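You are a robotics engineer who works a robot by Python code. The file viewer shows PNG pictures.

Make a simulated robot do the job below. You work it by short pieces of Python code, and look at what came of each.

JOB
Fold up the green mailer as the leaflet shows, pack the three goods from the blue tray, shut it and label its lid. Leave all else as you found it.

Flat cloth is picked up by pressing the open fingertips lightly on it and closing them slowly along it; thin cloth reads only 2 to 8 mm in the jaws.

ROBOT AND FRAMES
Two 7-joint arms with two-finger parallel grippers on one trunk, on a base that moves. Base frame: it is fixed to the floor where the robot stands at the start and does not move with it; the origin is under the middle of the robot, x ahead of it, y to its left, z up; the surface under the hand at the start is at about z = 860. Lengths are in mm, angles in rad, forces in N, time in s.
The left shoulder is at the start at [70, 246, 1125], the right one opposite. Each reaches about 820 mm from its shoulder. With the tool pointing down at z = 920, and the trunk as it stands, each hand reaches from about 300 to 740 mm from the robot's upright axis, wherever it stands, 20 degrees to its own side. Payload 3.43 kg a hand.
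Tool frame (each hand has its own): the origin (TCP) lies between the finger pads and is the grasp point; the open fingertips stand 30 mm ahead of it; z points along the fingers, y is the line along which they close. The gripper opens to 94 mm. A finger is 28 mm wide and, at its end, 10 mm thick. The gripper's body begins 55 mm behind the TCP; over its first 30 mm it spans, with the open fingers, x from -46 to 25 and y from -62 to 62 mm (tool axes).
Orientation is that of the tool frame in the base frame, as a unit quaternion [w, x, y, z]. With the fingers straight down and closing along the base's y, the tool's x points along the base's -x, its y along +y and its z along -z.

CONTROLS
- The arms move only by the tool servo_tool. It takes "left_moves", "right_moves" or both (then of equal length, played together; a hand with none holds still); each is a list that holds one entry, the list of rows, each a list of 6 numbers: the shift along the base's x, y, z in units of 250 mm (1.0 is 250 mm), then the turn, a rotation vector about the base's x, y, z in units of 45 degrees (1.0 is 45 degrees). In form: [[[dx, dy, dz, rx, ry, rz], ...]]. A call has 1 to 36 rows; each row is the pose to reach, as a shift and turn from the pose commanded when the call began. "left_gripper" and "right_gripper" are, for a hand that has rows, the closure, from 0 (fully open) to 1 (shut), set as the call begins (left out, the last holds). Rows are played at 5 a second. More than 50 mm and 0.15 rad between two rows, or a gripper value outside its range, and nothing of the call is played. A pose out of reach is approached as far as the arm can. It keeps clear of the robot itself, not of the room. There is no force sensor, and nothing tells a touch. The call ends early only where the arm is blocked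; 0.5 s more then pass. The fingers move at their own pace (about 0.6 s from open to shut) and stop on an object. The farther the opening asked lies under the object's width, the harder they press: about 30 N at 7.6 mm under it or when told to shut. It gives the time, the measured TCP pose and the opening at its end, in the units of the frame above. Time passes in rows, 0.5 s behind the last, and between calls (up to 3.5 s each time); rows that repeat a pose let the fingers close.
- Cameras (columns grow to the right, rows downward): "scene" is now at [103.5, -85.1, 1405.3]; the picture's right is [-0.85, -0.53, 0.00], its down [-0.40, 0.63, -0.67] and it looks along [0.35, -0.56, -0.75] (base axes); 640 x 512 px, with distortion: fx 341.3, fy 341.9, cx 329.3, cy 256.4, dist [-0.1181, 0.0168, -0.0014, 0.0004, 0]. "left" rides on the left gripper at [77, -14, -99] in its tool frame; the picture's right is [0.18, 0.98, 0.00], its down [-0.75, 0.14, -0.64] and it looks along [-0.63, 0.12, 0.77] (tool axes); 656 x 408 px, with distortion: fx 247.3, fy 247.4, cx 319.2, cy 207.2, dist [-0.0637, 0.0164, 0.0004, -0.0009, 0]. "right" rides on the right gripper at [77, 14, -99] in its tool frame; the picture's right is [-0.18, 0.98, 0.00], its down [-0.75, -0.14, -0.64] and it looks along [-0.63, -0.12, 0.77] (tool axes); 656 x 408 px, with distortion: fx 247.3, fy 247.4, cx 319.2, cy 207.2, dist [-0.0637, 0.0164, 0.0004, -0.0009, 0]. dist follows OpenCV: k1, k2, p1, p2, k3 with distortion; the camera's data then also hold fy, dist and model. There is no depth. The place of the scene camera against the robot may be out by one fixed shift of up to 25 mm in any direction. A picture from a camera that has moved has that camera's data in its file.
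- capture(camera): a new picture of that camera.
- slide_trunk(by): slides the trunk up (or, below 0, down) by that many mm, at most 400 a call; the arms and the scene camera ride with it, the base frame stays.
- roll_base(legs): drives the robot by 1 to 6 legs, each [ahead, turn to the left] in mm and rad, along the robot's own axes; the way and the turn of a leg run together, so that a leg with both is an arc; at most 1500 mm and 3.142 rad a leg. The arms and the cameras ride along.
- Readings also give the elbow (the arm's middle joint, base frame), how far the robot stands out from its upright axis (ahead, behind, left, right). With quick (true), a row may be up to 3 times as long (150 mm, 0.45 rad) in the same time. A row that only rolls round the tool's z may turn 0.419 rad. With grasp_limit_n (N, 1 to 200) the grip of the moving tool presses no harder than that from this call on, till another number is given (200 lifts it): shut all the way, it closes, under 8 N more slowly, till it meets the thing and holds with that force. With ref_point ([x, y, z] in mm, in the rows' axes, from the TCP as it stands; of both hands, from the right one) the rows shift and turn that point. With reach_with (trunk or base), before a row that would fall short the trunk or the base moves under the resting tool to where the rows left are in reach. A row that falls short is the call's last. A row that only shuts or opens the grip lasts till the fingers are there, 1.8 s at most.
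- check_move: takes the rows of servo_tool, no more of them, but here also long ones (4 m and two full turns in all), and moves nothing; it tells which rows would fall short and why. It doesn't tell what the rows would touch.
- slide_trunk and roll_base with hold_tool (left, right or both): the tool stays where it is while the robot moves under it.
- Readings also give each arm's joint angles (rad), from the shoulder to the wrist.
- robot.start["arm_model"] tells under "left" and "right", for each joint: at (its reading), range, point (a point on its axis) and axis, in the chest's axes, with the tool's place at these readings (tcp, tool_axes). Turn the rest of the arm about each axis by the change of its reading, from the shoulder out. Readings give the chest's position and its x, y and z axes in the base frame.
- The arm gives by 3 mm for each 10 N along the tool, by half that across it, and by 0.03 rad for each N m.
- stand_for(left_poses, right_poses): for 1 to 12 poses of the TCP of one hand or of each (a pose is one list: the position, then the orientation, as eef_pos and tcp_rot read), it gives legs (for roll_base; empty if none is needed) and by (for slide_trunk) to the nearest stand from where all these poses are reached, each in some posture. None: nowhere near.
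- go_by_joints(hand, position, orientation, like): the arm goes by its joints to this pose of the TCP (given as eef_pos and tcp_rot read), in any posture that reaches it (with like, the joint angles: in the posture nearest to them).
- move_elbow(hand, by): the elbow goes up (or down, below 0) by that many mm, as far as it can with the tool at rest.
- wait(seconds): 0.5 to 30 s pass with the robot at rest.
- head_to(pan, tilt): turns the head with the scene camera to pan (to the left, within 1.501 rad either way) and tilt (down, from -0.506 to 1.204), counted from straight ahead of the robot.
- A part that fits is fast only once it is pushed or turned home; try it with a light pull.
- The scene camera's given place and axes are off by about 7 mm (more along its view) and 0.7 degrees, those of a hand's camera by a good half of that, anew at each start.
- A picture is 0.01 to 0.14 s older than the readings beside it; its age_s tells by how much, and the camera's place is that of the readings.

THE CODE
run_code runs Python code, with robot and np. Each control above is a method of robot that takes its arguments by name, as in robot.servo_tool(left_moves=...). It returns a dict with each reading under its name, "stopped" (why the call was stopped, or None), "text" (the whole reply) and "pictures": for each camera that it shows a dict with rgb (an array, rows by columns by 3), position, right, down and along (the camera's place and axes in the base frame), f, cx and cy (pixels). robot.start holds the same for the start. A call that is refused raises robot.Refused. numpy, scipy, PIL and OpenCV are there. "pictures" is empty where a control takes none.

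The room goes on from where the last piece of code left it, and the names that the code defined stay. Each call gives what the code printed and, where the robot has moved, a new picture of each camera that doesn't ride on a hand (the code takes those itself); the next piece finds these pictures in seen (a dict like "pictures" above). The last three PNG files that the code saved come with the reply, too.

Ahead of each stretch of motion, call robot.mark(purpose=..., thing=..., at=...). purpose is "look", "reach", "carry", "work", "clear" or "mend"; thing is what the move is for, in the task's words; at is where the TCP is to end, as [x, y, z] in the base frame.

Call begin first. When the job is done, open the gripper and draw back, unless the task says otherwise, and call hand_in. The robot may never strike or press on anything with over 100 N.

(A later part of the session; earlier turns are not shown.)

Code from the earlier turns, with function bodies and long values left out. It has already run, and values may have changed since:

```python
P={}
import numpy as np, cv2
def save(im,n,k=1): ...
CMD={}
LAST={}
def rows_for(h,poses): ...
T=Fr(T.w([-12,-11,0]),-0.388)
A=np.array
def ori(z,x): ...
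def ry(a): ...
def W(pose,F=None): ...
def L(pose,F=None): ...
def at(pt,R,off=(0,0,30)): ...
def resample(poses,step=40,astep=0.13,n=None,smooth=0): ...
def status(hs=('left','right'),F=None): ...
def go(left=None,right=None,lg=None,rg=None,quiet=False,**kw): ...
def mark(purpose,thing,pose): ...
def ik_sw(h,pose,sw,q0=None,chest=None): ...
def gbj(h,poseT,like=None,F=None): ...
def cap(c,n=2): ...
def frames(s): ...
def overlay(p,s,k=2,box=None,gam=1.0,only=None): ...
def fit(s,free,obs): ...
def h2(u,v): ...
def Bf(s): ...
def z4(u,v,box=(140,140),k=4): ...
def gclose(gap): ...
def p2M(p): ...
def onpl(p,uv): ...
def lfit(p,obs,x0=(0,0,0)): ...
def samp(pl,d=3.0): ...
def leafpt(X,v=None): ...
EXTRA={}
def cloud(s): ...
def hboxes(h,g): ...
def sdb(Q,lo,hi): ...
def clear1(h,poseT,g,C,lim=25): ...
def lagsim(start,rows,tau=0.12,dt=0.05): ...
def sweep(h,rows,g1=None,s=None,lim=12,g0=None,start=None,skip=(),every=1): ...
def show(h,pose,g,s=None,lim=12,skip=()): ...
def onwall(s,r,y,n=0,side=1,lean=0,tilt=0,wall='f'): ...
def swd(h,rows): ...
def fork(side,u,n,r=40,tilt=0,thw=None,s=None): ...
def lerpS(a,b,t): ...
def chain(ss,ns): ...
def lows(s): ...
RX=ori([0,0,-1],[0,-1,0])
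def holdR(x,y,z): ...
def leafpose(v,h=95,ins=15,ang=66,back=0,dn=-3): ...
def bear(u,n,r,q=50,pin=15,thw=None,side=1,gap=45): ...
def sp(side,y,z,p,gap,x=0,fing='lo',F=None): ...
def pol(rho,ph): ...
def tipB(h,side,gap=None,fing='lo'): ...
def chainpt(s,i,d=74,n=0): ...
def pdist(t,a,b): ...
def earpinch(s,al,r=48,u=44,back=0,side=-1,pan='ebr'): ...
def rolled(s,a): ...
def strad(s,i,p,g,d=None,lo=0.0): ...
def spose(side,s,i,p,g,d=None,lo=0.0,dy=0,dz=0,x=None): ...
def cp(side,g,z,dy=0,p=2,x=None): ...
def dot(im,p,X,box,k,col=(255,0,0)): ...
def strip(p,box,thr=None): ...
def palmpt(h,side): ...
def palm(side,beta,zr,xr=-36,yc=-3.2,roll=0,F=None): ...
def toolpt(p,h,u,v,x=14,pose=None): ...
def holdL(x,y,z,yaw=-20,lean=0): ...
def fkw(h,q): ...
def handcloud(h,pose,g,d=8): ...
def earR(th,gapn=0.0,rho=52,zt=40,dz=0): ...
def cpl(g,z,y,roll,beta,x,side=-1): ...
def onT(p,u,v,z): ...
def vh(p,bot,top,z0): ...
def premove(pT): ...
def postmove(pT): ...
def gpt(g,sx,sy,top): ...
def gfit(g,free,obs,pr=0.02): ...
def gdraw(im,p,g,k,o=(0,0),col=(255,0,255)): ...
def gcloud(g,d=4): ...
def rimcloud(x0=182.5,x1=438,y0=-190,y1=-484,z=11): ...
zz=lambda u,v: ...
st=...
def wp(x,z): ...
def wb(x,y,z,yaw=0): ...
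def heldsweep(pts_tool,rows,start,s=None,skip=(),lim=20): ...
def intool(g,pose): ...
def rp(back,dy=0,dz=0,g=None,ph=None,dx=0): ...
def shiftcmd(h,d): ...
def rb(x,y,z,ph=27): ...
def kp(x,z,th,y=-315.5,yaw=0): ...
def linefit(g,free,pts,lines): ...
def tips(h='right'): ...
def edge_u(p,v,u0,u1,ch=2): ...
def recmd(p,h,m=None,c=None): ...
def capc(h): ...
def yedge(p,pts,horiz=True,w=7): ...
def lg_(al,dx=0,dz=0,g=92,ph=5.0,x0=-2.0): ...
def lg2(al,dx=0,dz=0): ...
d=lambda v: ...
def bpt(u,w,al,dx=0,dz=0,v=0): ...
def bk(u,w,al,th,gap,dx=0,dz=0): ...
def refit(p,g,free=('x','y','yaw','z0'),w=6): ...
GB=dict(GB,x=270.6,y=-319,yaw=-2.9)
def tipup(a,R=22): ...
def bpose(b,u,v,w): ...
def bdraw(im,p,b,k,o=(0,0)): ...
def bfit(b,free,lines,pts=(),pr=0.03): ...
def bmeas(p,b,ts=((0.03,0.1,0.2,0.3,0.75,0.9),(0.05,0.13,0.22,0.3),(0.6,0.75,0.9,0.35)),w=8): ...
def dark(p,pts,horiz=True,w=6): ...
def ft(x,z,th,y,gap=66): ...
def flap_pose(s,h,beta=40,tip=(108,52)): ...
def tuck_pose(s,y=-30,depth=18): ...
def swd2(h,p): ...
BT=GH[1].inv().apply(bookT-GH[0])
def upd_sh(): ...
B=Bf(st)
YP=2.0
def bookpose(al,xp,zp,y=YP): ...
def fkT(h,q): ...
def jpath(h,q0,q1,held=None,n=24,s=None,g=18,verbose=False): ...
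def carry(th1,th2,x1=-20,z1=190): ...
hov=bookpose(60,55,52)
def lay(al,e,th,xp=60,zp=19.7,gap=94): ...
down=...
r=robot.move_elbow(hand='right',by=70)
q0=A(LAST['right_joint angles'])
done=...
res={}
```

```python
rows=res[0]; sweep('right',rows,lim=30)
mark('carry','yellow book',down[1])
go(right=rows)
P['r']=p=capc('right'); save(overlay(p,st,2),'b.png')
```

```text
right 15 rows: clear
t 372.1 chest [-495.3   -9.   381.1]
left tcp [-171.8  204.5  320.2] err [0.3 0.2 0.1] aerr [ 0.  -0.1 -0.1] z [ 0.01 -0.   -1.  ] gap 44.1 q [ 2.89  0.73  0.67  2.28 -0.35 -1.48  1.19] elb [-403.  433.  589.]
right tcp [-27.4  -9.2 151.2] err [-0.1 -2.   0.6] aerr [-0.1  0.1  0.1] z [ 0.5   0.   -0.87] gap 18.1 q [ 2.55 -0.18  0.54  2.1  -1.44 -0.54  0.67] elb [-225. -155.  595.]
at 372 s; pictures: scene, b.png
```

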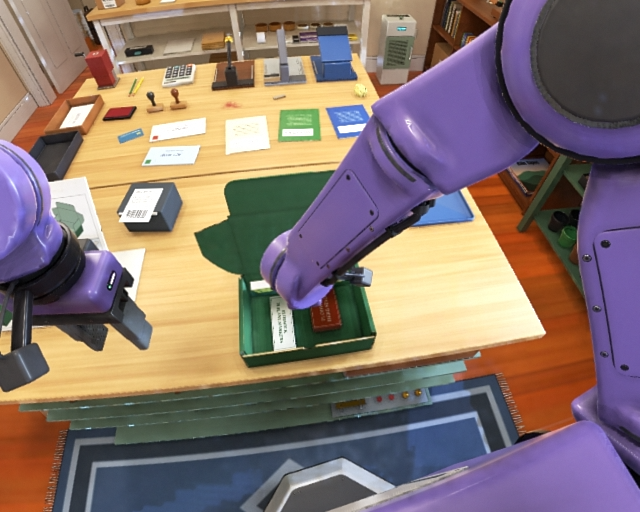

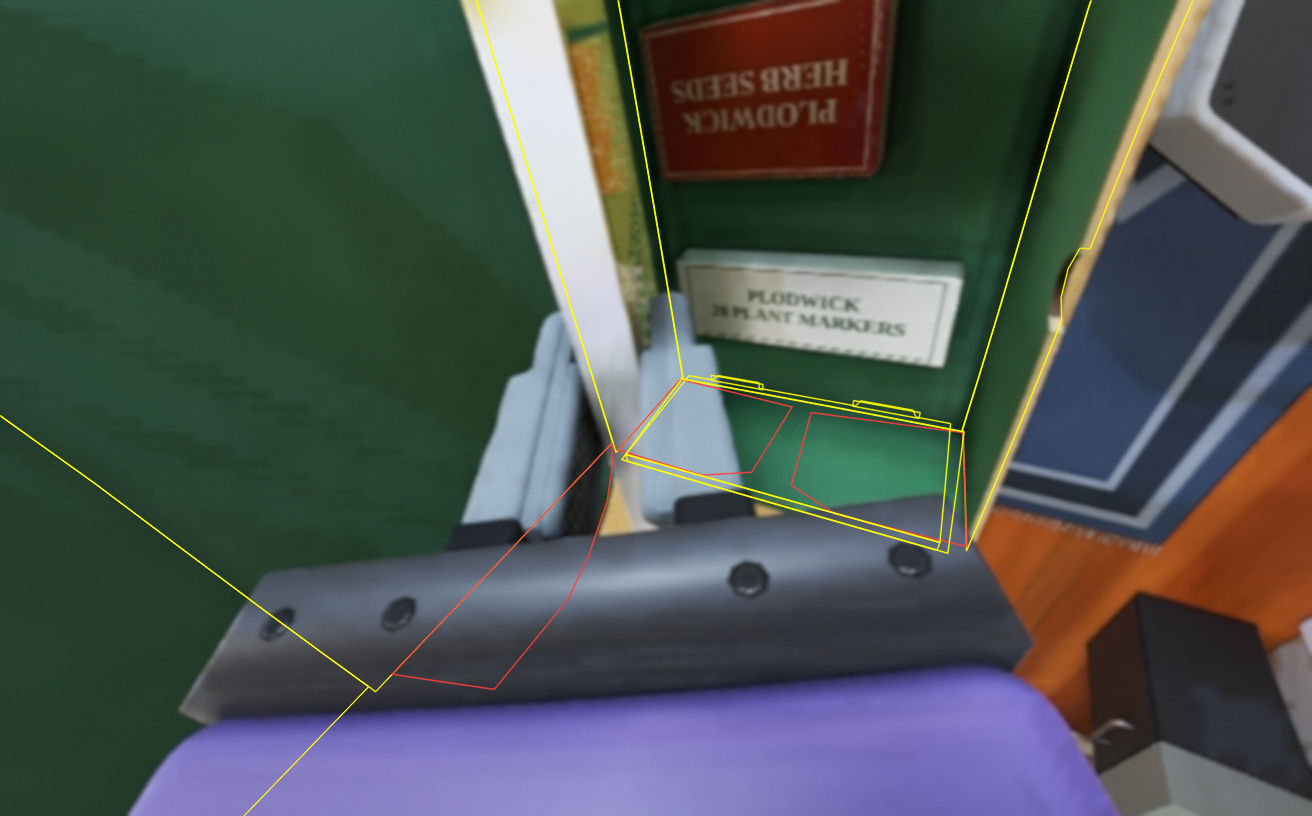

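```python
for nm,uv,z in (('tin back left',(664,181),19.7),('tin back right',(641,27),19.7),('tin front left',(872,175),19.7),('carton back right',(682,262),18.7),('carton front right',(963,274),18.7),('carton front left',(943,367),18.7)):
    print(nm,B.l(T.w(onT(p,*h2(*uv),z))).round(1))
XP=58
down=[bookpose(60,56.5,40),bookpose(60,57.5,28),bookpose(60,XP,21.5),bookpose(60,XP,19.3)]
heldsweep(BT,down,CMD['right'],lim=22)
o=down[-1]; 
lays=[lay(a,e,th,XP) for a,e,th in ((36,23,60.5),(30,20,62),(24,18,64),(18,15,67),(13,12,70),(8,9,73),(4,6,75.5))]
print(L(o,B)[0].round(1),[L(q,B)[0].round(1) for q in lays])
sweep('right',lays,start=o,g0=94,g1=94,lim=25)
for a,e,th in ((8,9,73),(4,6,75.5)):
    q=L(lay(a,e,th,XP),B); ftp=q[0]+q[1].apply([0,-47,30]); rel=ftp-[XP,YP,19.7]; ar=np.radians(a); print('far tip above book',(rel[0]*np.sin(ar)+rel[2]*np.cos(ar)-13.4).round(1))
```

```text
tin back left [60.8 -9.4 19.7]
tin back right [ 60.3 -67.   19.7]
tin front left [-26.4  -9.9  19.7]
carton back right [58.2 29.9 18.7]
carton front right [-62.5  27.   18.7]
carton front left [-63.3  70.7  18.7]
held: red 1.2[5.8], white 1.7[7.0], b 11.3[7.0], base 16.9[7.0]
[  8.8   2.  117.9] [array([  6.5,   2. , 113.6]), array([ -0.5,   2. , 105.6]), array([-5.5,  2. , 95.8]), array([-9.2,  2. , 85.9]), array([-11.2,   2. ,  77.4]), array([-12.1,   2. ,  68.8]), array([-12.2,   2. ,  62.4])]
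right 7 rows: f+/f 7.2[10.0], f+/white 9.3[10.0], f-/lid 16.9[0.2], f+/base 17.7[10.0], f+/table 19.1[10.0], body/f 24.0[10.0], f+/red 25.0[6.5]
far tip above book 18.2
far tip above book 10.7
at 372 s; pictures: none, as the robot has not moved
```

```python
XP=54; YP=4.0
def bookpose(al,xp,zp,y=None):
    return W(at([xp,YP if y is None else y,zp],ry(-(90-al))*RX,(0,6.7,110)),B)
down=[bookpose(60,54.5,39),bookpose(60,XP,27),bookpose(60,XP,21),bookpose(60,XP,18.5)]
lays=[down[-1]]+[lay(a,e,th,XP) for a,e,th in ((36,23,61),(30,21,63),(24,18,65.5),(18,15,68.5),(12.5,11,72),(7.5,7,75))]
sweep('right',lays,start=down[-1],g0=18,g1=94,lim=25)
t=robot.check_move(right_moves=[rows_for('right',down+lays)])['text']; print(t)
if 'every row' in t:
    mark('carry','yellow book',lays[-1])
    go(right=down)
    go(right=lays,rg=0.0)
    P['r']=p=capc('right'); save(overlay(p,st,2),'b.png')
```

```text
right 7 rows: f+/f 5.2[10.0], f+/white 10.3[10.0], f-/lid 22.7[2.8], f+/base 23.3[10.0], f+/table 24.8[10.0]
every row is in reach
t 373.3 chest [-494.9   -9.1  380.8]
left tcp [-171.6  204.5  320.2] err [0.5 0.1 0.1] aerr [ 0.  -0.1 -0.1] z [ 0.01 -0.   -1.  ] gap 44.1 q [ 2.89  0.73  0.67  2.28 -0.35 -1.48  1.19] elb [-405.  434.  591.]
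right tcp [-28.5  -6.7 117.1] err [-0.2 -1.6 -0. ] aerr [-0.1  0.   0. ] z [ 0.5   0.   -0.87] gap 18.1 q [ 2.44 -0.2   0.53  2.07 -1.6  -0.58  0.84] elb [-203. -145.  571.]
t 375.7 chest [-495.2   -8.9  380.7]
left tcp [-171.8  204.5  320.2] err [0.3 0.2 0.1] aerr [-0.1 -0.  -0.1] z [ 0.01 -0.01 -1.  ] gap 44.1 q [ 2.89  0.73  0.67  2.28 -0.35 -1.48  1.19] elb [-405.  434.  591.]
right tcp [-47.6  -7.9  68.9] err [ 1.2 -2.7  0.5] aerr [-0.1 -0.2 -0. ] z [ 0.26 -0.   -0.97] gap 93.8 q [ 2.24 -0.08  0.53  1.96 -1.27 -0.57  0.4 ] elb [-158. -172.  532.]
at 376 s; pictures: scene, b.png
```

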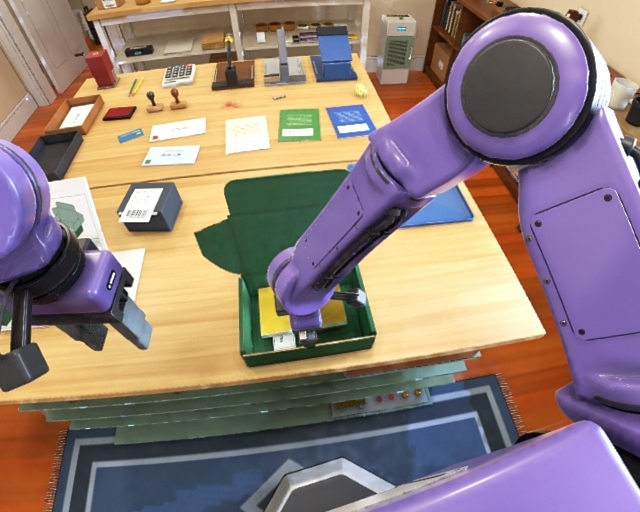

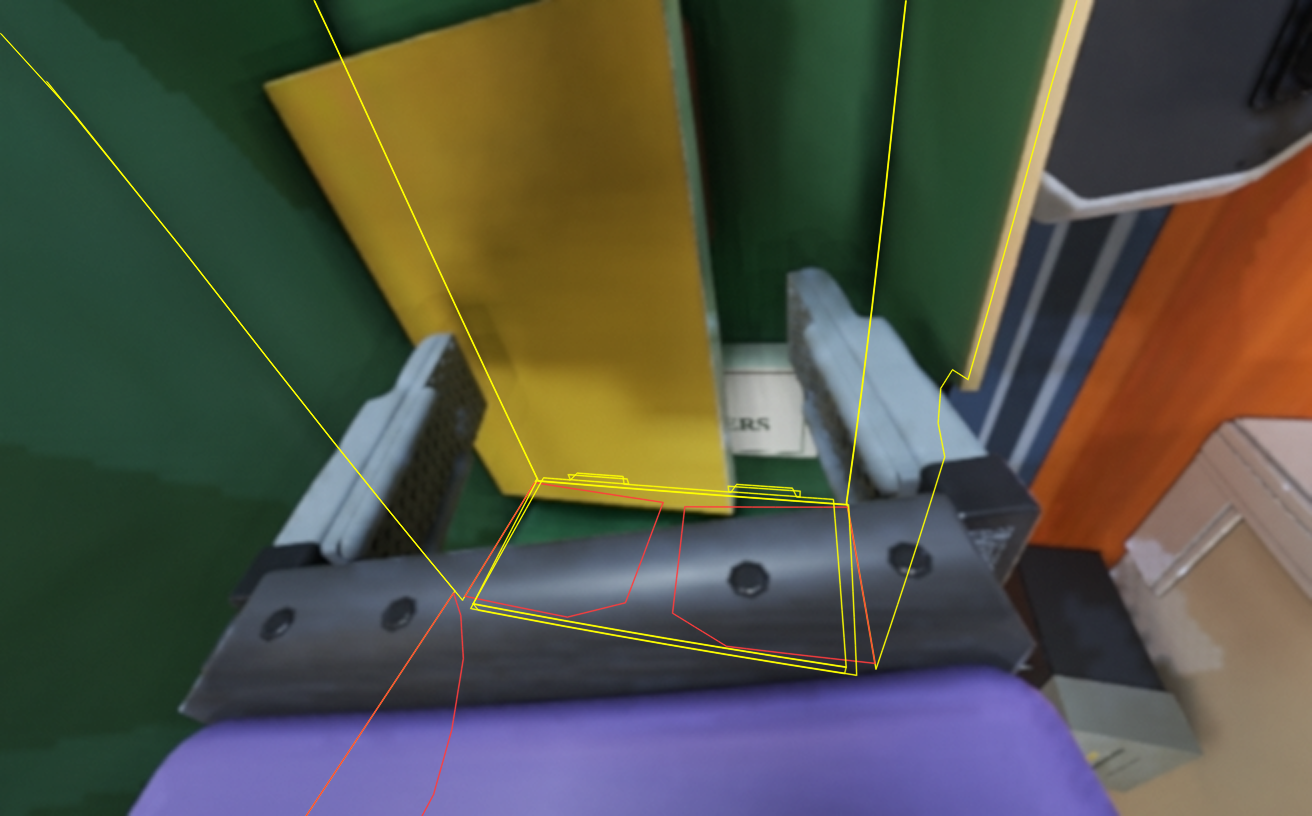

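```python
g=dict(GB,x=-33+22,y=-5,yaw=0.3,z0=19.7)
obs=[(p,(1,-1,1),h2(264,87),1),(p,(1,1,1),h2(503,492),1),(p,(-1,1,1),h2(730,513),1)]
G5=linefit(g,['x','y','yaw','z0'],obs,[(p,(-1,-1,1),(-1,1,1),[h2(664,10),h2(685,150),h2(700,260)]),(p,(-1,-1,1),(1,-1,1),[h2(400,44),h2(520,8)])])
print(B.l(T.w([G5['x'],G5['y'],0])).round(1))
im=cv2.resize(p['rgb'],None,fx=2,fy=2,interpolation=cv2.INTER_CUBIC); save(gdraw(im,p,G5,2),'b.png')
ps=P['s']=cap('scene'); save(gdraw(overlay(ps,st,5,(190,160,410,380)),ps,G5,5,(190,160)),'a.png')
```

```text
{'x': -9.2, 'y': 0.1, 'yaw': 1.2, 'z0': 19.0} res [ 1.6 -0.4 -1.5  1.3  1.   0.3 -0.  -0.6 -0.5 -0.2 -0.4]
[24.   9.1  0. ]
at 376 s; pictures: b.png, a.png
```

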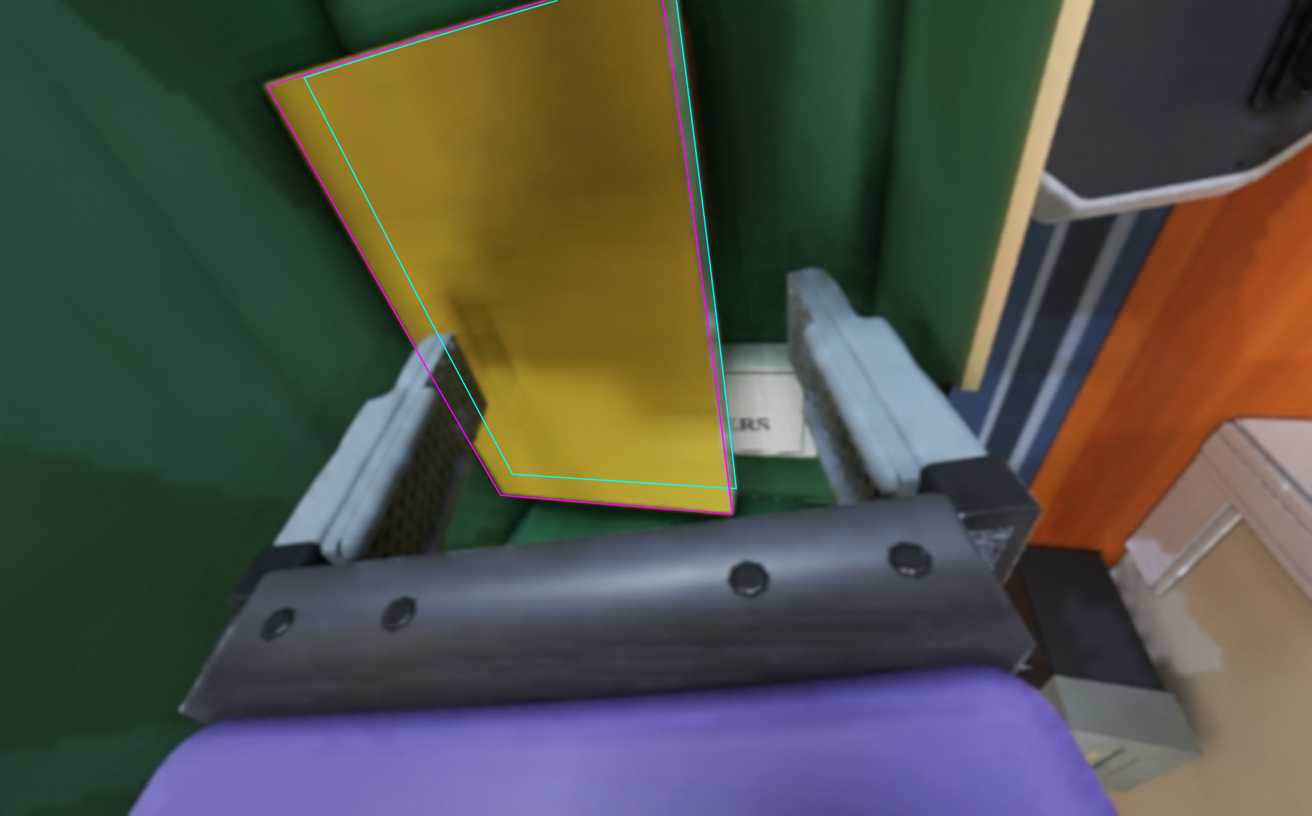

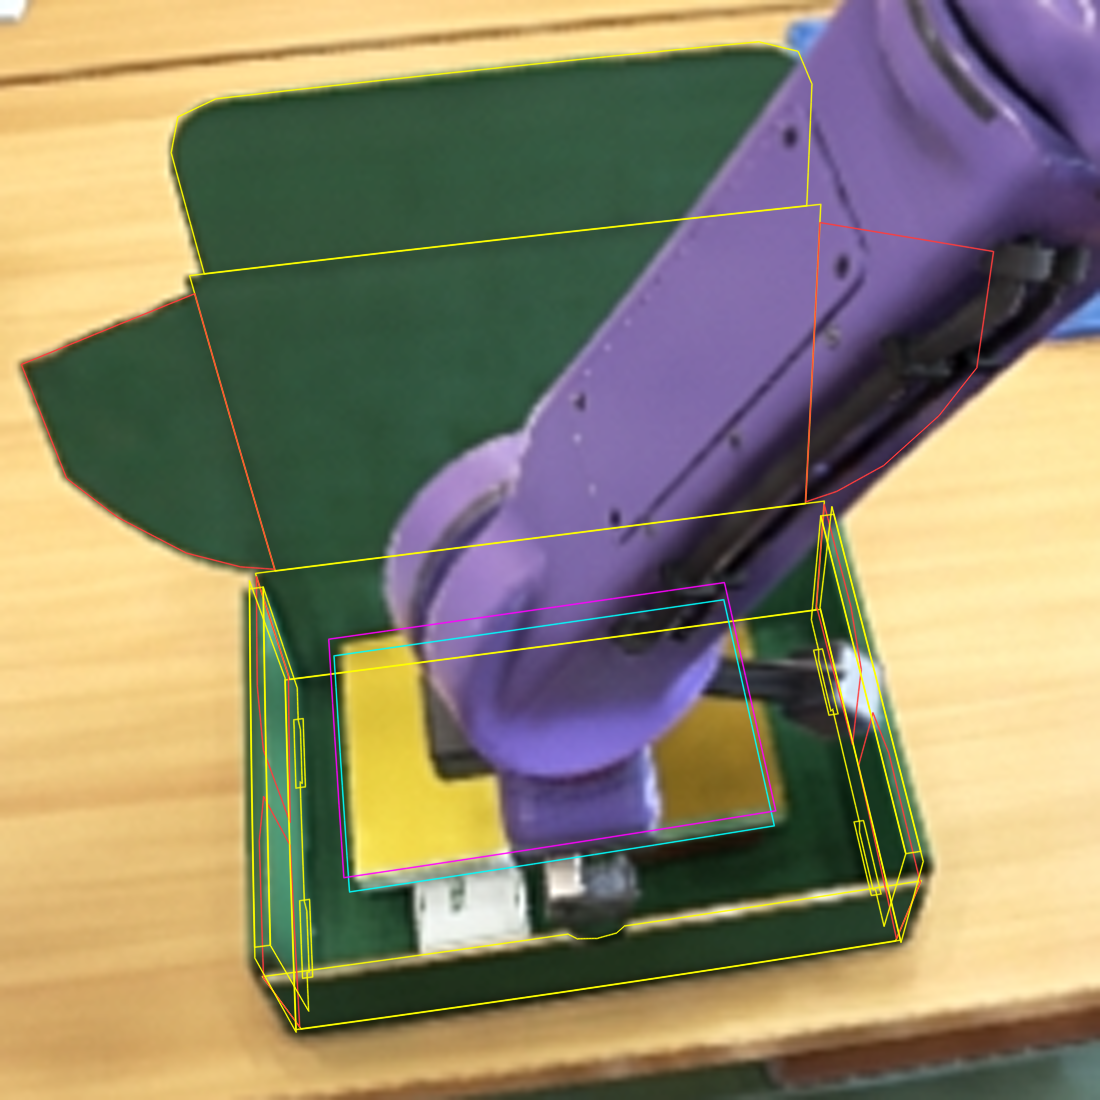

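```python
GBin=dict(G5,y=-2); EXTRA['book']=gcloud(GBin)
def tuck_pose(s,y=-45,depth=18,up=0):
    F=frames(s)['tk']; Rm=F[:3,:3]
    return W(at((F@A([68-depth,y,0,1]))[:3]+[0,0,up],ori(-Rm[:,0],-Rm[:,1])))
c=L(CMD['right'],B)
way=[CMD['right'],W((c[0]+[-2,0,45],ry(-12)*RX),B),W((A([0,-20,240]),ry(-8)*RX),B),W((A([50,-42,345]),ry(-2)*RX),B),tuck_pose(st,depth=-22),tuck_pose(st,depth=0),tuck_pose(st)]
rowsA=resample(way,step=40,smooth=1)
sweep('right',rowsA,g1=36,lim=25); print(swd('right',rowsA))
fold=[tuck_pose(dict(st,tk=a),up=1.5*np.sin(np.radians(min(a,90)))) for a in np.linspace(0,108,15)[1:]]
print(swd('right',fold)); print(robot.check_move(right_moves=[rows_for('right',rowsA+fold)])['text'])
```

```text
right 10 rows: f+/f 5.6[0.2], f-/tk 7.0[10.0], f+/white 11.2[0.2], f+/book 16.4[0.8], f+/tk 18.2[13.0], f-/book 21.2[0.2], f+/base 24.4[0.2]
[392, 389, 390, 397, 411, 433, 460, 501, 547, 540]
[507, 474, 441, 409, 378, 349, 324, 304, 290, 284, 287, 297, 314, 337]
every row is in reach
at 376 s; pictures: scene
```

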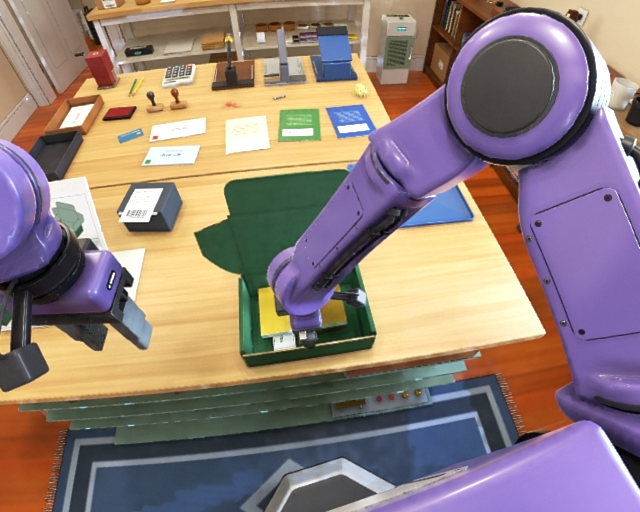

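```python
way=[CMD['right'],W((c[0]+[0,0,45],ry(-12)*RX),B),W((A([0,-20,240]),ry(-8)*RX),B),W((A([45,-40,352]),ry(-2)*RX),B),tuck_pose(st,depth=-24)]
rowsA=resample(way,step=40,smooth=1)+[tuck_pose(st,depth=-10),tuck_pose(st,depth=8),tuck_pose(st)]
sweep('right',rowsA,g1=38,lim=25); t=robot.check_move(right_moves=[rows_for('right',rowsA+fold)])['text']; print(t)
if 'every row' in t:
    mark('reach','front tuck of the lid',rowsA[-1])
    go(right=rowsA,rg=gclose(38))
    P['r']=p=capc('right'); save(overlay(p,st,2),'b.png')
```

```text
right 12 rows: f+/f 5.6[0.2], f+/white 11.2[0.2], f+/book 16.2[0.8], f-/tk 17.2[9.0], f+/tk 19.0[15.0], f-/book 21.2[0.2], f+/base 24.4[0.2]
every row is in reach
t 378.7 chest [-495.2   -9.1  380.8]
left tcp [-171.7  204.4  320.2] err [0.3 0.1 0.1] aerr [-0.   0.1 -0. ] z [ 0. -0. -1.] gap 44.1 q [ 2.89  0.73  0.67  2.28 -0.35 -1.48  1.19] elb [-405.  434.  591.]
right tcp [ 77.1 -53.9 310. ] err [ 0.1 -0.3  1.1] aerr [-0.2 -0.1  0.1] z [-0.11 -0.   -0.99] gap 38.5 q [ 2.27  0.26  0.79  1.27 -0.14 -1.73 -0.3 ] elb [-158. -269.  542.]
at 379 s; pictures: scene, b.png
```

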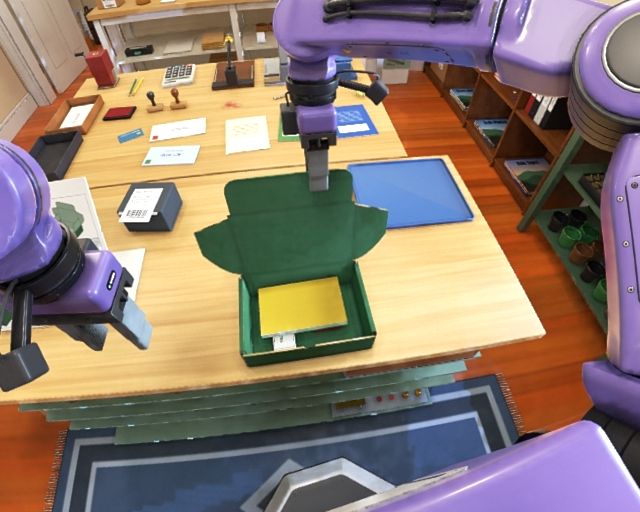

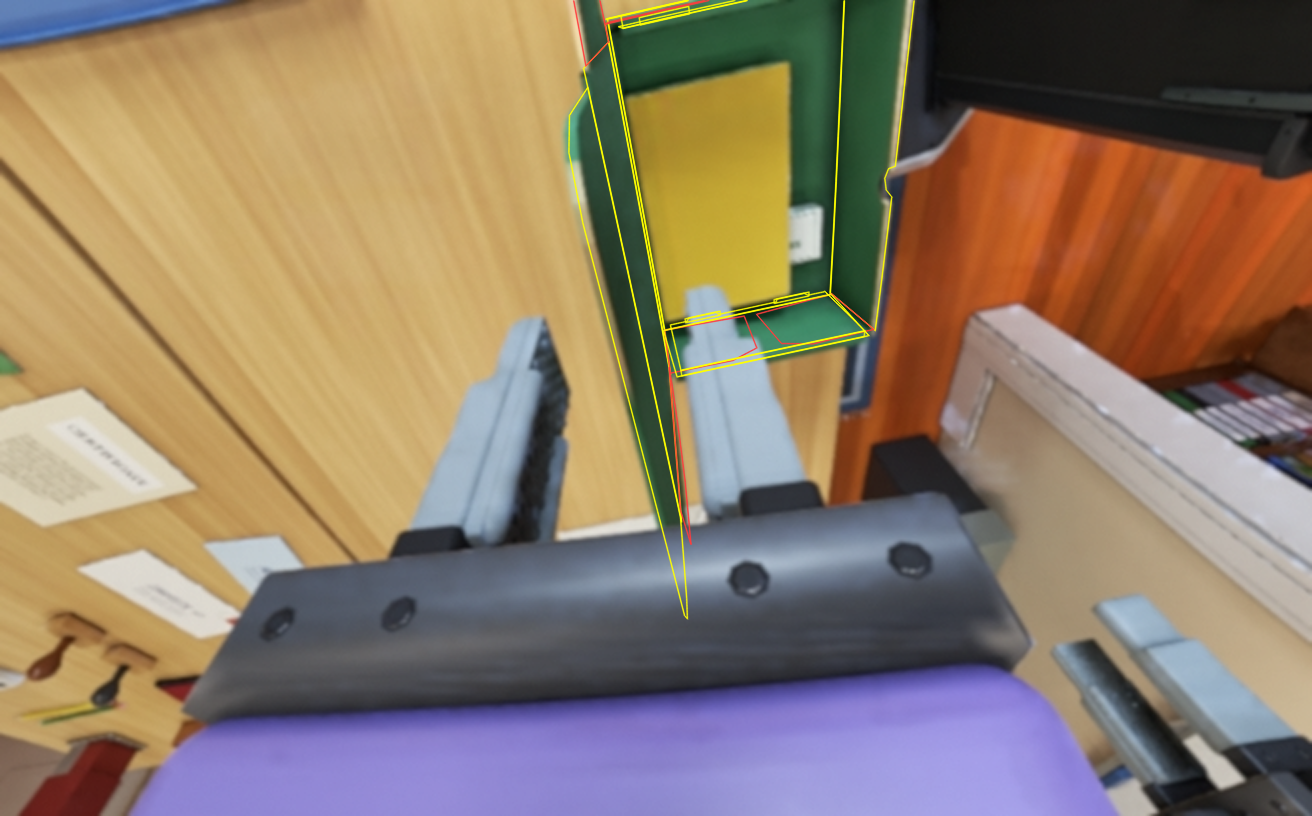

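```python
mark('work','front tuck of the lid',fold[-1])
go(right=[CMD['right']],rg=1.0,grasp_limit_n=200,quiet=True); print(LAST['right_finger_gap'])
if 0.8<LAST['right_finger_gap']<9:
    go(right=fold)
P['r']=p=capc('right'); s1=dict(st,tk=108); save(overlay(p,s1,2),'b.png')
ps=P['s']=cap('scene'); save(overlay(ps,s1,5,(190,160,410,380)),'a.png')
```

```text
1.7
t 383.2 chest [-495.6   -9.3  380.4]
left tcp [-172.1  203.5  320.6] err [-0.1 -0.9  0.5] aerr [0. 0. 0.] z [ 0.01 -0.   -1.  ] gap 44.1 q [ 2.89  0.73  0.67  2.28 -0.35 -1.48  1.19] elb [-406.  434.  589.]
right tcp [-12.1 -55.9 214.4] err [-2.2 -1.9 -0.1] aerr [-0.1  0.  -0.4] z [ 0.98 -0.    0.21] gap 1.7 q [ 2.1  -0.23  0.44  2.19 -1.55 -2.62  2.45] elb [-153. -131.  491.]
at 383 s; pictures: scene, b.png, a.png
```

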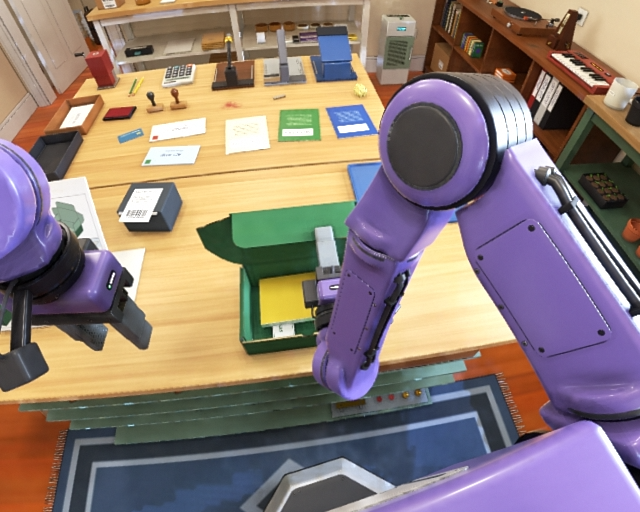

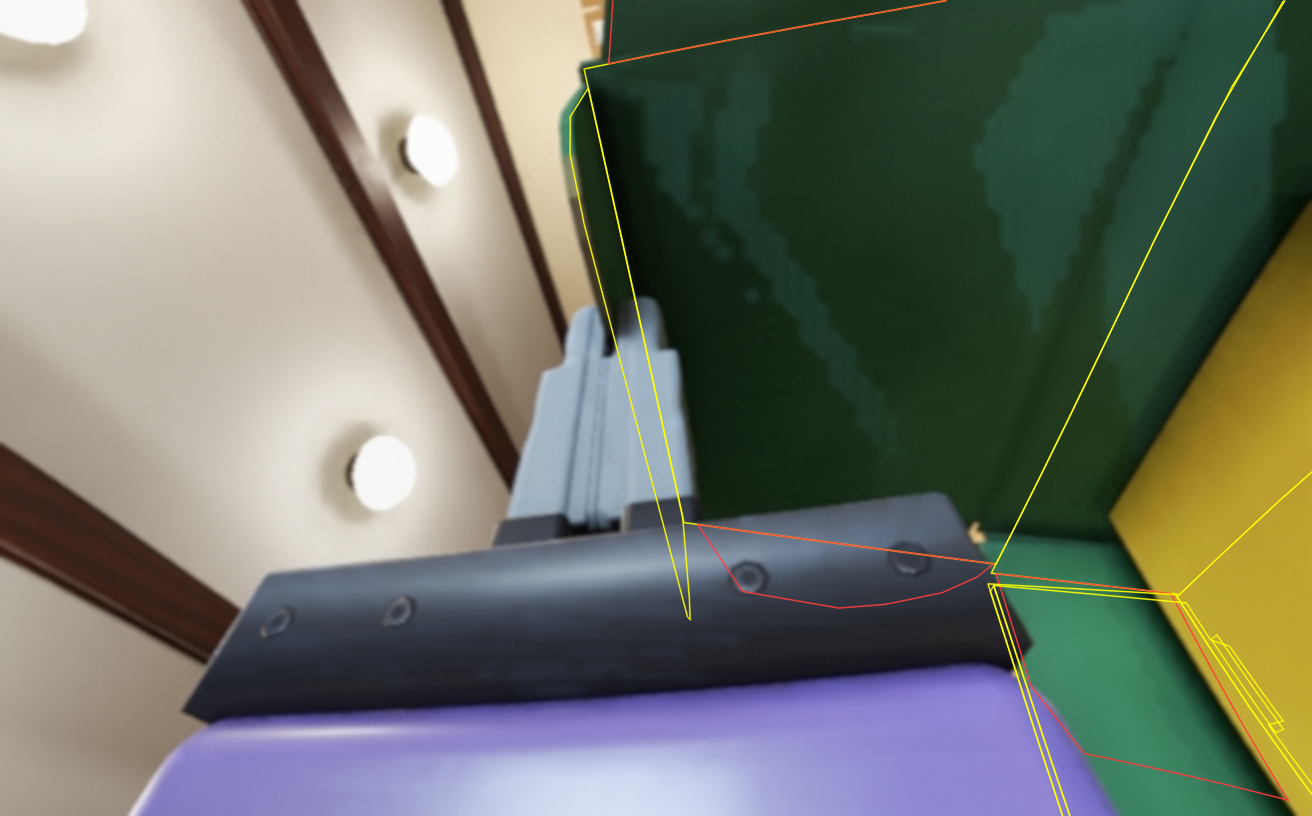

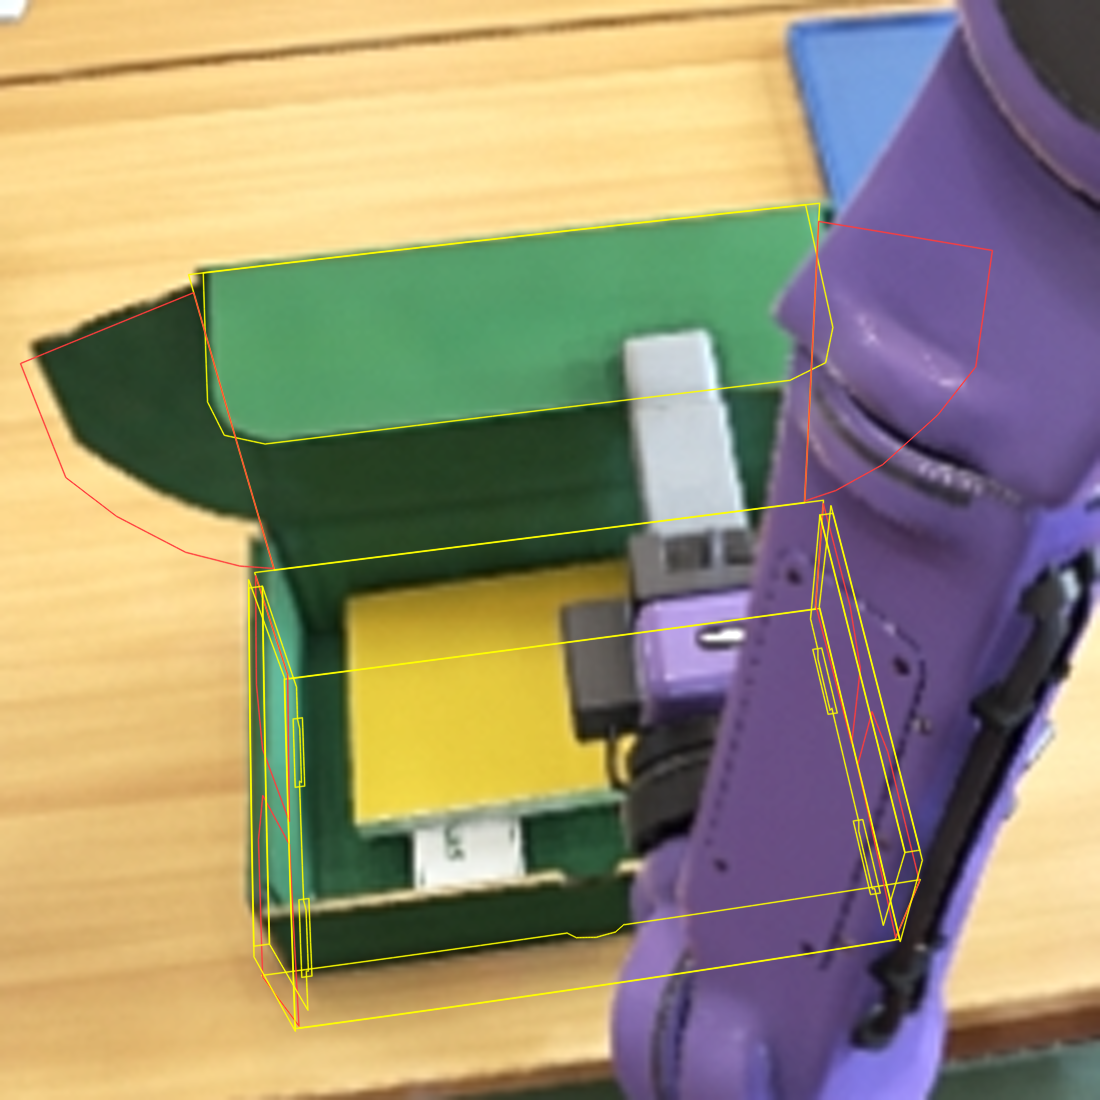

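```python
z5=lambda u,v: z4(u,v,(190,160),5)
obs=[(ps,'lid',(154,109),z5(197,269)),(ps,'dl',(124,66),z5(31,345)),(ps,'dl',(66,66),z5(78,441)),(ps,'base',(-79,119),z5(296,972)),(ps,'f',(-74,117),z5(255,917)),(ps,'f',(-74,10),z5(562,875)),(ps,'f',(-74,-10),z5(620,866)),(ps,'lid',(0,109),z5(268,520)),(p,'lid',(154,-109),h2(583,66)),(p,'lid',(0,109),h2(980,535))]
s2=fit(s1,['x','y','yaw','lid'],obs); save(overlay(ps,s2,5,(190,160,410,380)),'a.png'); save(overlay(p,s2,2),'b.png')
sA=dict(s2,tk=48,lid=0)
seq=[dict(sA,dl=a,dr=a) for a in (0,25,50,75,97)]+[dict(sA,dl=97,dr=97,lid=a) for a in (25,50)]
for h in ('right','left'):
  for sw in (40,):
    for q0 in ([2.2,0.8,0.5,1.5,-0.5,-1.5,2.5],[2.2,0.8,0.5,1.5,-0.5,-1.5,-2.5],[2.2,0.8,0.5,1.5,2.5,1.5,0],[2.2,0.8,0.5,1.5,-2.5,1.5,0]):
        q=q0; print(h,sw,q0[4:])
        for s in seq:
            q,e,e2,el=ik_sw(h,flap_pose(s,h),sw,q0=q); print('   ',q.round(2),round(e,1),round(e2,2),el.round())
```

```text
{'x': -12.5, 'y': -9.5, 'yaw': 0.4, 'lid': 4.7} res [-1.6 -0.8 -1.8  0.5 -1.9  1.6 -0.4  1.1  1.2  0.6 -0.2  0.7 -0.7  0.9
  1.3  1.7  0.4 -0.1  1.6 -3.9]
right 40 [-0.5, -1.5, 2.5]
    [ 2.27  0.81  0.46  1.52  0.11 -1.17  1.94] 0.0 0.0 [-191. -419.  490.]
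    [ 2.58  0.87  0.25  1.91 -0.21 -0.66  2.29] 0.0 0.0 [-239. -443.  521.]
    [ 2.76  0.63  0.09  2.18 -0.64 -0.19  2.99] 2.7 0.25 [-257. -396.  582.]
    [2.58 0.77 0.47 2.3  0.98 0.8  1.21] 0.0 0.0 [-232. -417.  544.]
    [2.38 0.61 0.73 2.22 0.9  1.24 1.5 ] 0.0 0.0 [-189. -369.  539.]
    [ 2.    0.63  0.79  2.48 -0.18  1.94  1.69] 0.0 0.0 [-143. -366.  458.]
    [ 1.39  0.58  0.79  2.29 -1.65  2.84  1.  ] 0.0 0.0 [-131. -352.  309.]
right 40 [-0.5, -1.5, -2.5]
    [ 0.96  0.74  2.56  1.44 -0.64 -2.39 -2.99] 57.7 1.27 [-173. -400.  266.]
    [ 0.72  1.11  2.55  1.94 -1.12 -1.55 -2.99] 17.8 1.03 [-247. -478.  283.]
    [ 2.71  0.86  0.23  2.19 -1.22 -0.41 -2.72] 0.0 0.0 [-258. -443.  539.]
    [ 2.58  0.77  0.47  2.3  -1.74 -0.8  -1.51] 0.0 0.0 [-232. -417.  544.]
    [ 2.38  0.61  0.73  2.22 -1.55 -1.24 -0.95] 0.0 0.0 [-189. -369.  539.]
    [ 2.    0.63  0.79  2.48 -2.06 -1.94 -0.19] 0.0 0.0 [-143. -366.  458.]
    [ 1.39  0.58  0.79  2.29 -2.24 -2.84  0.41] 0.0 0.0 [-131. -352.  309.]
right 40 [2.5, 1.5, 0]
    [ 2.27  0.81  0.46  1.52  2.61  1.17 -1.85] 0.0 0.0 [-191. -419.  490.]
    [ 2.58  0.87  0.25  1.91  2.59  0.66 -1.19] 0.0 0.0 [-239. -443.  521.]
    [2.71 0.86 0.23 2.19 1.71 0.41 0.22] 0.0 0.0 [-258. -443.  539.]
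    [2.58 0.77 0.47 2.3  0.98 0.8  1.21] 0.0 0.0 [-232. -417.  544.]
    [2.38 0.61 0.73 2.22 0.9  1.24 1.5 ] 0.0 0.0 [-189. -369.  539.]
    [ 2.    0.63  0.79  2.48 -0.18  1.94  1.69] 0.0 0.0 [-143. -366.  458.]
    [ 1.39  0.58  0.79  2.29 -1.65  2.84  1.  ] 0.0 0.0 [-131. -352.  309.]
right 40 [-2.5, 1.5, 0]
    [ 2.39  0.3  -0.1   1.54 -2.85  1.27 -2.42] 5.5 0.69 [-174. -304.  556.]
    [ 2.63  0.51 -0.02  1.92 -2.85  0.66 -1.84] 3.2 0.42 [-227. -364.  581.]
    [ 2.77  0.49  0.03  2.19 -2.85  0.13 -1.17] 3.3 0.4 [-256. -362.  602.]
    [ 2.58  0.77  0.47  2.3  -1.74 -0.8  -1.51] 0.0 0.0 [-232. -417.  544.]
    [ 2.38  0.61  0.73  2.22 -1.55 -1.24 -0.95] 0.0 0.0 [-189. -369.  539.]
    [ 2.    0.63  0.79  2.48 -2.06 -1.94 -0.19] 0.0 0.0 [-143. -366.  458.]
    [ 1.39  0.58  0.79  2.29 -2.24 -2.84  0.41] 0.0 0.0 [-131. -352.  309.]
left 40 [-0.5, -1.5, 2.5]
    [ 1.96  0.43  0.79  1.17  0.17 -1.32  2.01] 0.0 0.0 [-215.  379.  458.]
    [ 2.18  0.58  0.69  1.64 -0.17 -0.75  2.34] 0.0 0.0 [-260.  416.  500.]
    [ 2.43  0.44  0.5   1.93 -0.56 -0.29  2.99] 2.6 0.23 [-279.  378.  560.]
    [2.27 0.5  0.83 2.05 1.1  0.79 1.09] 0.0 0.0 [-261.  391.  529.]
    [2.18 0.32 0.96 1.96 0.98 1.2  1.38] 0.0 0.0 [-229.  342.  524.]
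    [ 1.85  0.39  1.    2.26 -0.09  1.79  1.62] 0.0 0.0 [-201.  365.  437.]
    [ 1.32  0.39  0.95  2.13 -1.27  2.33  1.28] 0.0 0.0 [-209.  367.  290.]
left 40 [-0.5, -1.5, -2.5]
    [ 1.07  0.29  2.56  1.18 -0.75 -2.55 -2.99] 55.8 1.45 [-210.  345.  262.]
    [ 1.06  0.69  2.22  1.68 -1.17 -1.62 -2.99] 21.9 1.11 [-265.  437.  275.]
    [ 2.29  0.6   0.69  1.94 -1.06 -0.46 -2.83] 0.0 0.0 [-278.  418.  522.]
    [ 2.27  0.5   0.83  2.05 -1.63 -0.79 -1.64] 0.0 0.0 [-261.  391.  529.]
    [ 2.18  0.32  0.96  1.96 -1.51 -1.2  -1.1 ] 0.0 0.0 [-229.  342.  524.]
    [ 1.85  0.39  1.    2.26 -2.12 -1.79 -0.41] 0.0 0.0 [-201.  365.  437.]
    [ 1.32  0.39  0.95  2.13 -2.68 -2.33 -0.14] 0.0 0.0 [-209.  367.  290.]
left 40 [2.5, 1.5, 0]
    [ 1.96  0.43  0.79  1.17  2.57  1.32 -1.88] 0.0 0.0 [-215.  379.  458.]
    [ 2.18  0.58  0.69  1.64  2.58  0.75 -1.19] 0.0 0.0 [-260.  416.  500.]
    [2.29 0.6  0.69 1.94 1.84 0.46 0.08] 0.0 0.0 [-278.  418.  522.]
    [2.27 0.5  0.83 2.05 1.1  0.79 1.09] 0.0 0.0 [-261.  391.  529.]
    [2.18 0.32 0.96 1.96 0.98 1.2  1.38] 0.0 0.0 [-229.  342.  524.]
    [ 1.85  0.39  1.    2.26 -0.09  1.79  1.62] 0.0 0.0 [-201.  365.  437.]
    [ 1.32  0.39  0.95  2.13 -1.27  2.33  1.28] 0.0 0.0 [-209.  367.  290.]
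left 40 [-2.5, 1.5, 0]
    [ 2.17  0.02  0.08  1.21 -2.85  1.41 -2.37] 6.5 0.76 [-206.  281.  514.]
    [ 2.38  0.25  0.29  1.65 -2.85  0.76 -1.79] 3.9 0.48 [-253.  335.  559.]
    [ 2.52  0.25  0.36  1.94 -2.85  0.23 -1.13] 4.0 0.46 [-281.  331.  588.]
    [ 2.27  0.5   0.83  2.05 -1.63 -0.79 -1.64] 0.0 0.0 [-261.  391.  529.]
    [ 2.18  0.32  0.96  1.96 -1.51 -1.2  -1.1 ] 0.0 0.0 [-229.  342.  524.]
    [ 1.85  0.39  1.    2.26 -2.12 -1.79 -0.41] 0.0 0.0 [-201.  365.  437.]
    [ 1.32  0.39  0.95  2.13 -2.68 -2.33 -0.14] 0.0 0.0 [-209.  367.  290.]
at 383 s; pictures: a.png, b.png
```

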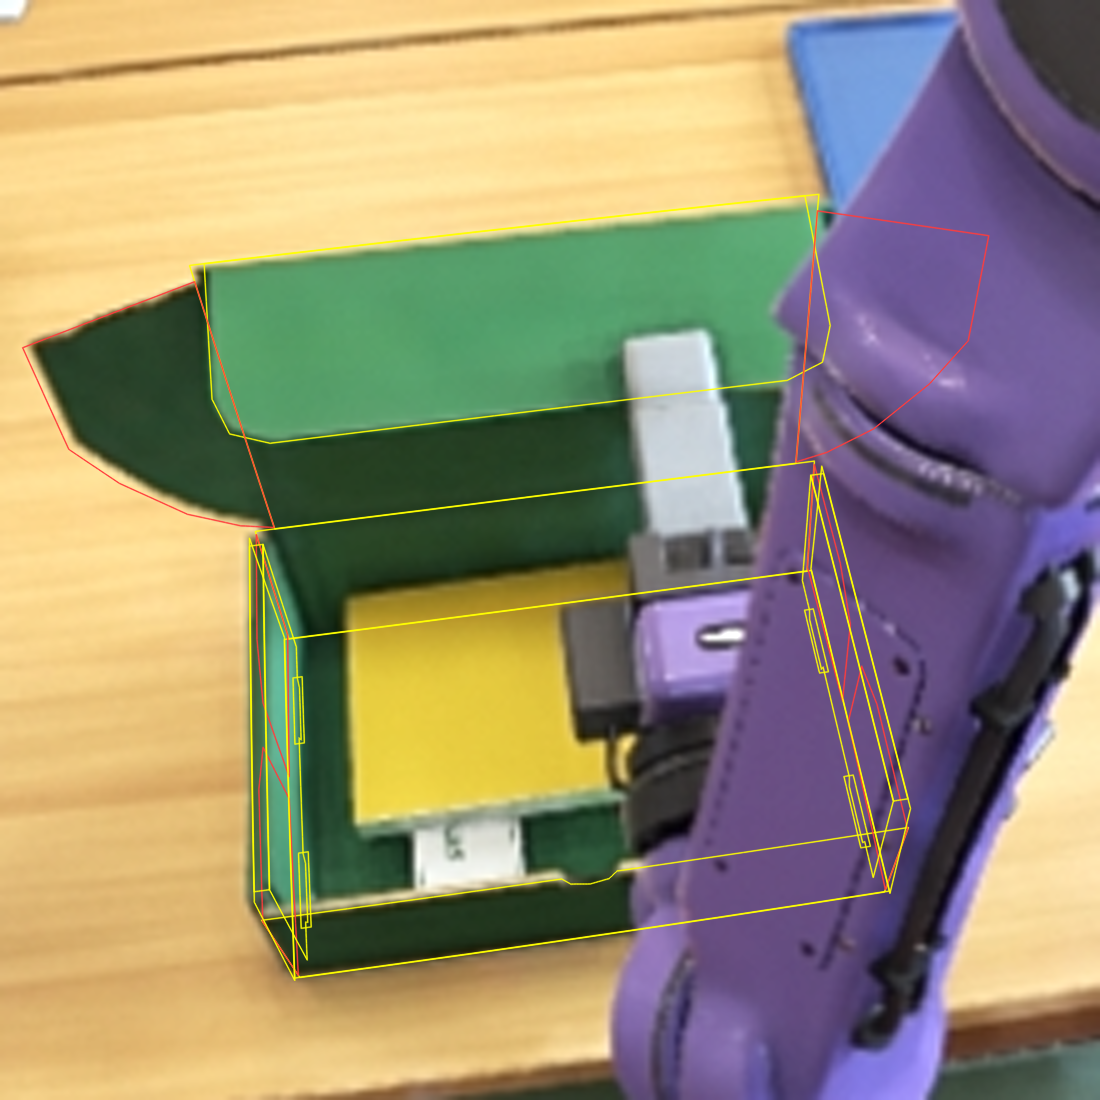

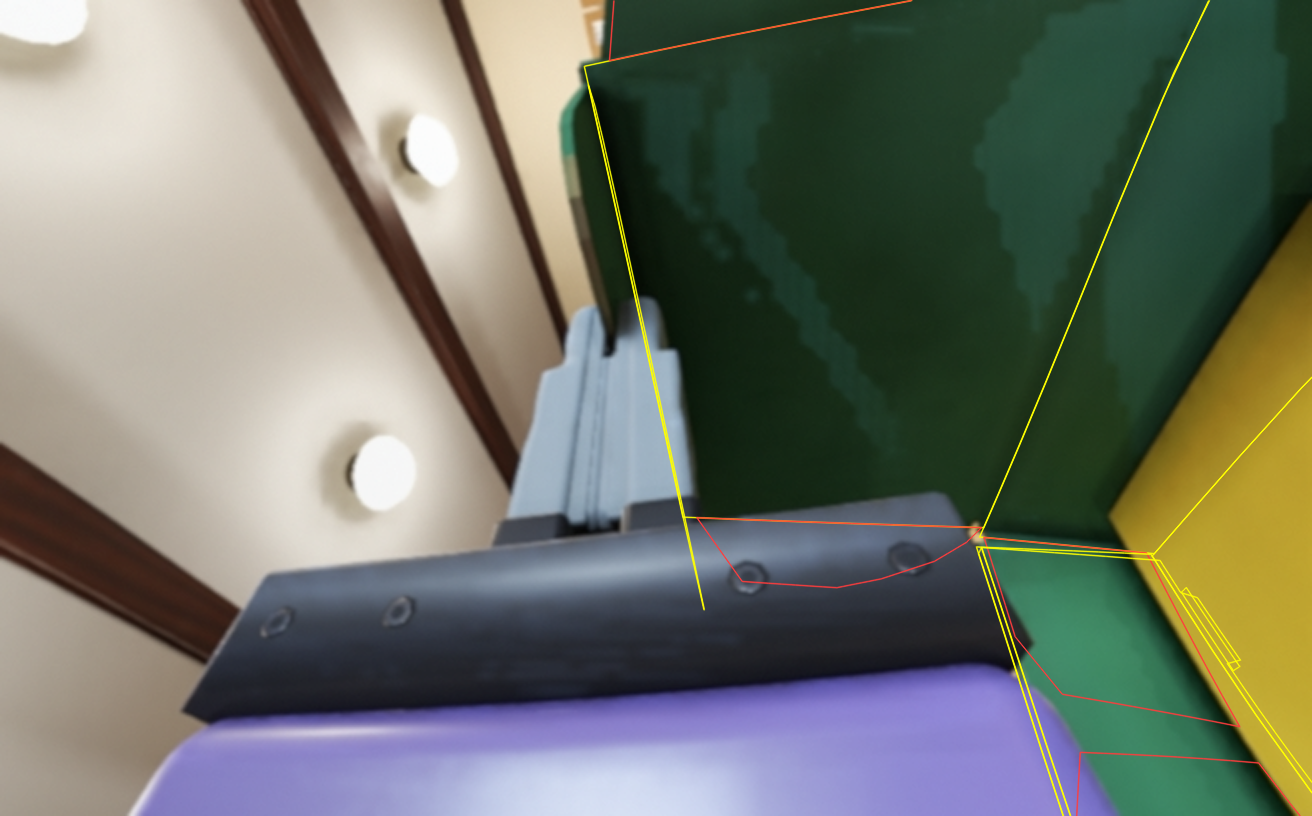

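```python
st=dict(s2,tk=101.6); B=Bf(st)
for k in ('book','white','red'): EXTRA[k]=EXTRA[k]+[20.6,0,0]
def flap_pose(s,h,beta=40,tip=(110,53),cam=-1,back=0):
    k='d'+h[0]; g=1 if h=='left' else -1; F=frames(s)[k]; Rm=F[:3,:3]; b=np.radians(beta)
    z=Rm@A([-np.cos(b),-g*np.sin(b),0]); x=cam*(Rm@A([np.sin(b),-g*np.cos(b),0]))
    return W(at((F@A([tip[0],g*tip[1],0,1]))[:3]-z*back,ori(z,x)))
print(L(CMD['left'])[1].as_matrix().round(2))
sA=dict(st,tk=48,lid=-1.5)
seq=[dict(sA,dl=a,dr=a) for a in np.linspace(0,95,9)]+[dict(sA,dl=95,dr=95,lid=a) for a in np.linspace(-1.5,48,7)[1:]]
c=L(CMD['right']); back=W((c[0]+c[1].apply([0,0,-45]),c[1]))
for beta in (40,34):
    for h in ('right','left'):
        pre=flap_pose(sA,h,beta,back=45)
        way=[CMD[h],back,W((A([-50,-190,260]),ry(-45)*RX)),pre] if h=='right' else [CMD[h],W((A([-40,215,280]),L(CMD[h])[1])),pre]
        ap=resample(way,n=10,smooth=1); rows=ap+[flap_pose(s,h,beta) for s in seq]
        print(beta,h,swd(h,rows)[10:]); print('   ',robot.check_move(**{h+'_moves':[rows_for(h,rows)]})['text'][:260])
        show(h,rows[-1],4,seq[-1],lim=25,skip=('d'+h[0],))
```

```text
[[-1.    0.08  0.01]
 [ 0.08  1.   -0.  ]
 [-0.01 -0.   -1.  ]]
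40 right [500, 460, 421, 384, 353, 329, 318, 319, 333, 298, 271, 257, 258, 273, 300]
    right hand would fall short: row 2, 3, 4, 5, 6, 7, 8, 9, 10, 11, 12 (row 2: joint 4 at its end (1 is at the shoulder); short by 3.0 mm and 0.017 rad; another posture of the arm reaches the last pose; with reach_with the robot looks for a place from which the r
body/tk 17.0
40 left [559, 519, 480, 445, 415, 394, 384, 386, 400, 364, 336, 319, 314, 323, 344]
    every row is in reach
body/tk 17.0
34 right [499, 463, 428, 395, 367, 347, 337, 338, 351, 312, 280, 260, 253, 262, 284]
    right hand would fall short: row 3, 4, 5, 6, 7, 8, 9, 10, 11, 12 (row 3: joint 4 at its end (1 is at the shoulder); short by 34.0 mm and 0.209 rad; another posture of the arm reaches the last pose; with reach_with the robot looks for a place from which the row
body/tk 9.2
34 left [559, 523, 488, 457, 430, 412, 403, 405, 417, 378, 346, 323, 312, 315, 330]
    every row is in reach
body/tk 9.2
at 383 s; pictures: scene
```

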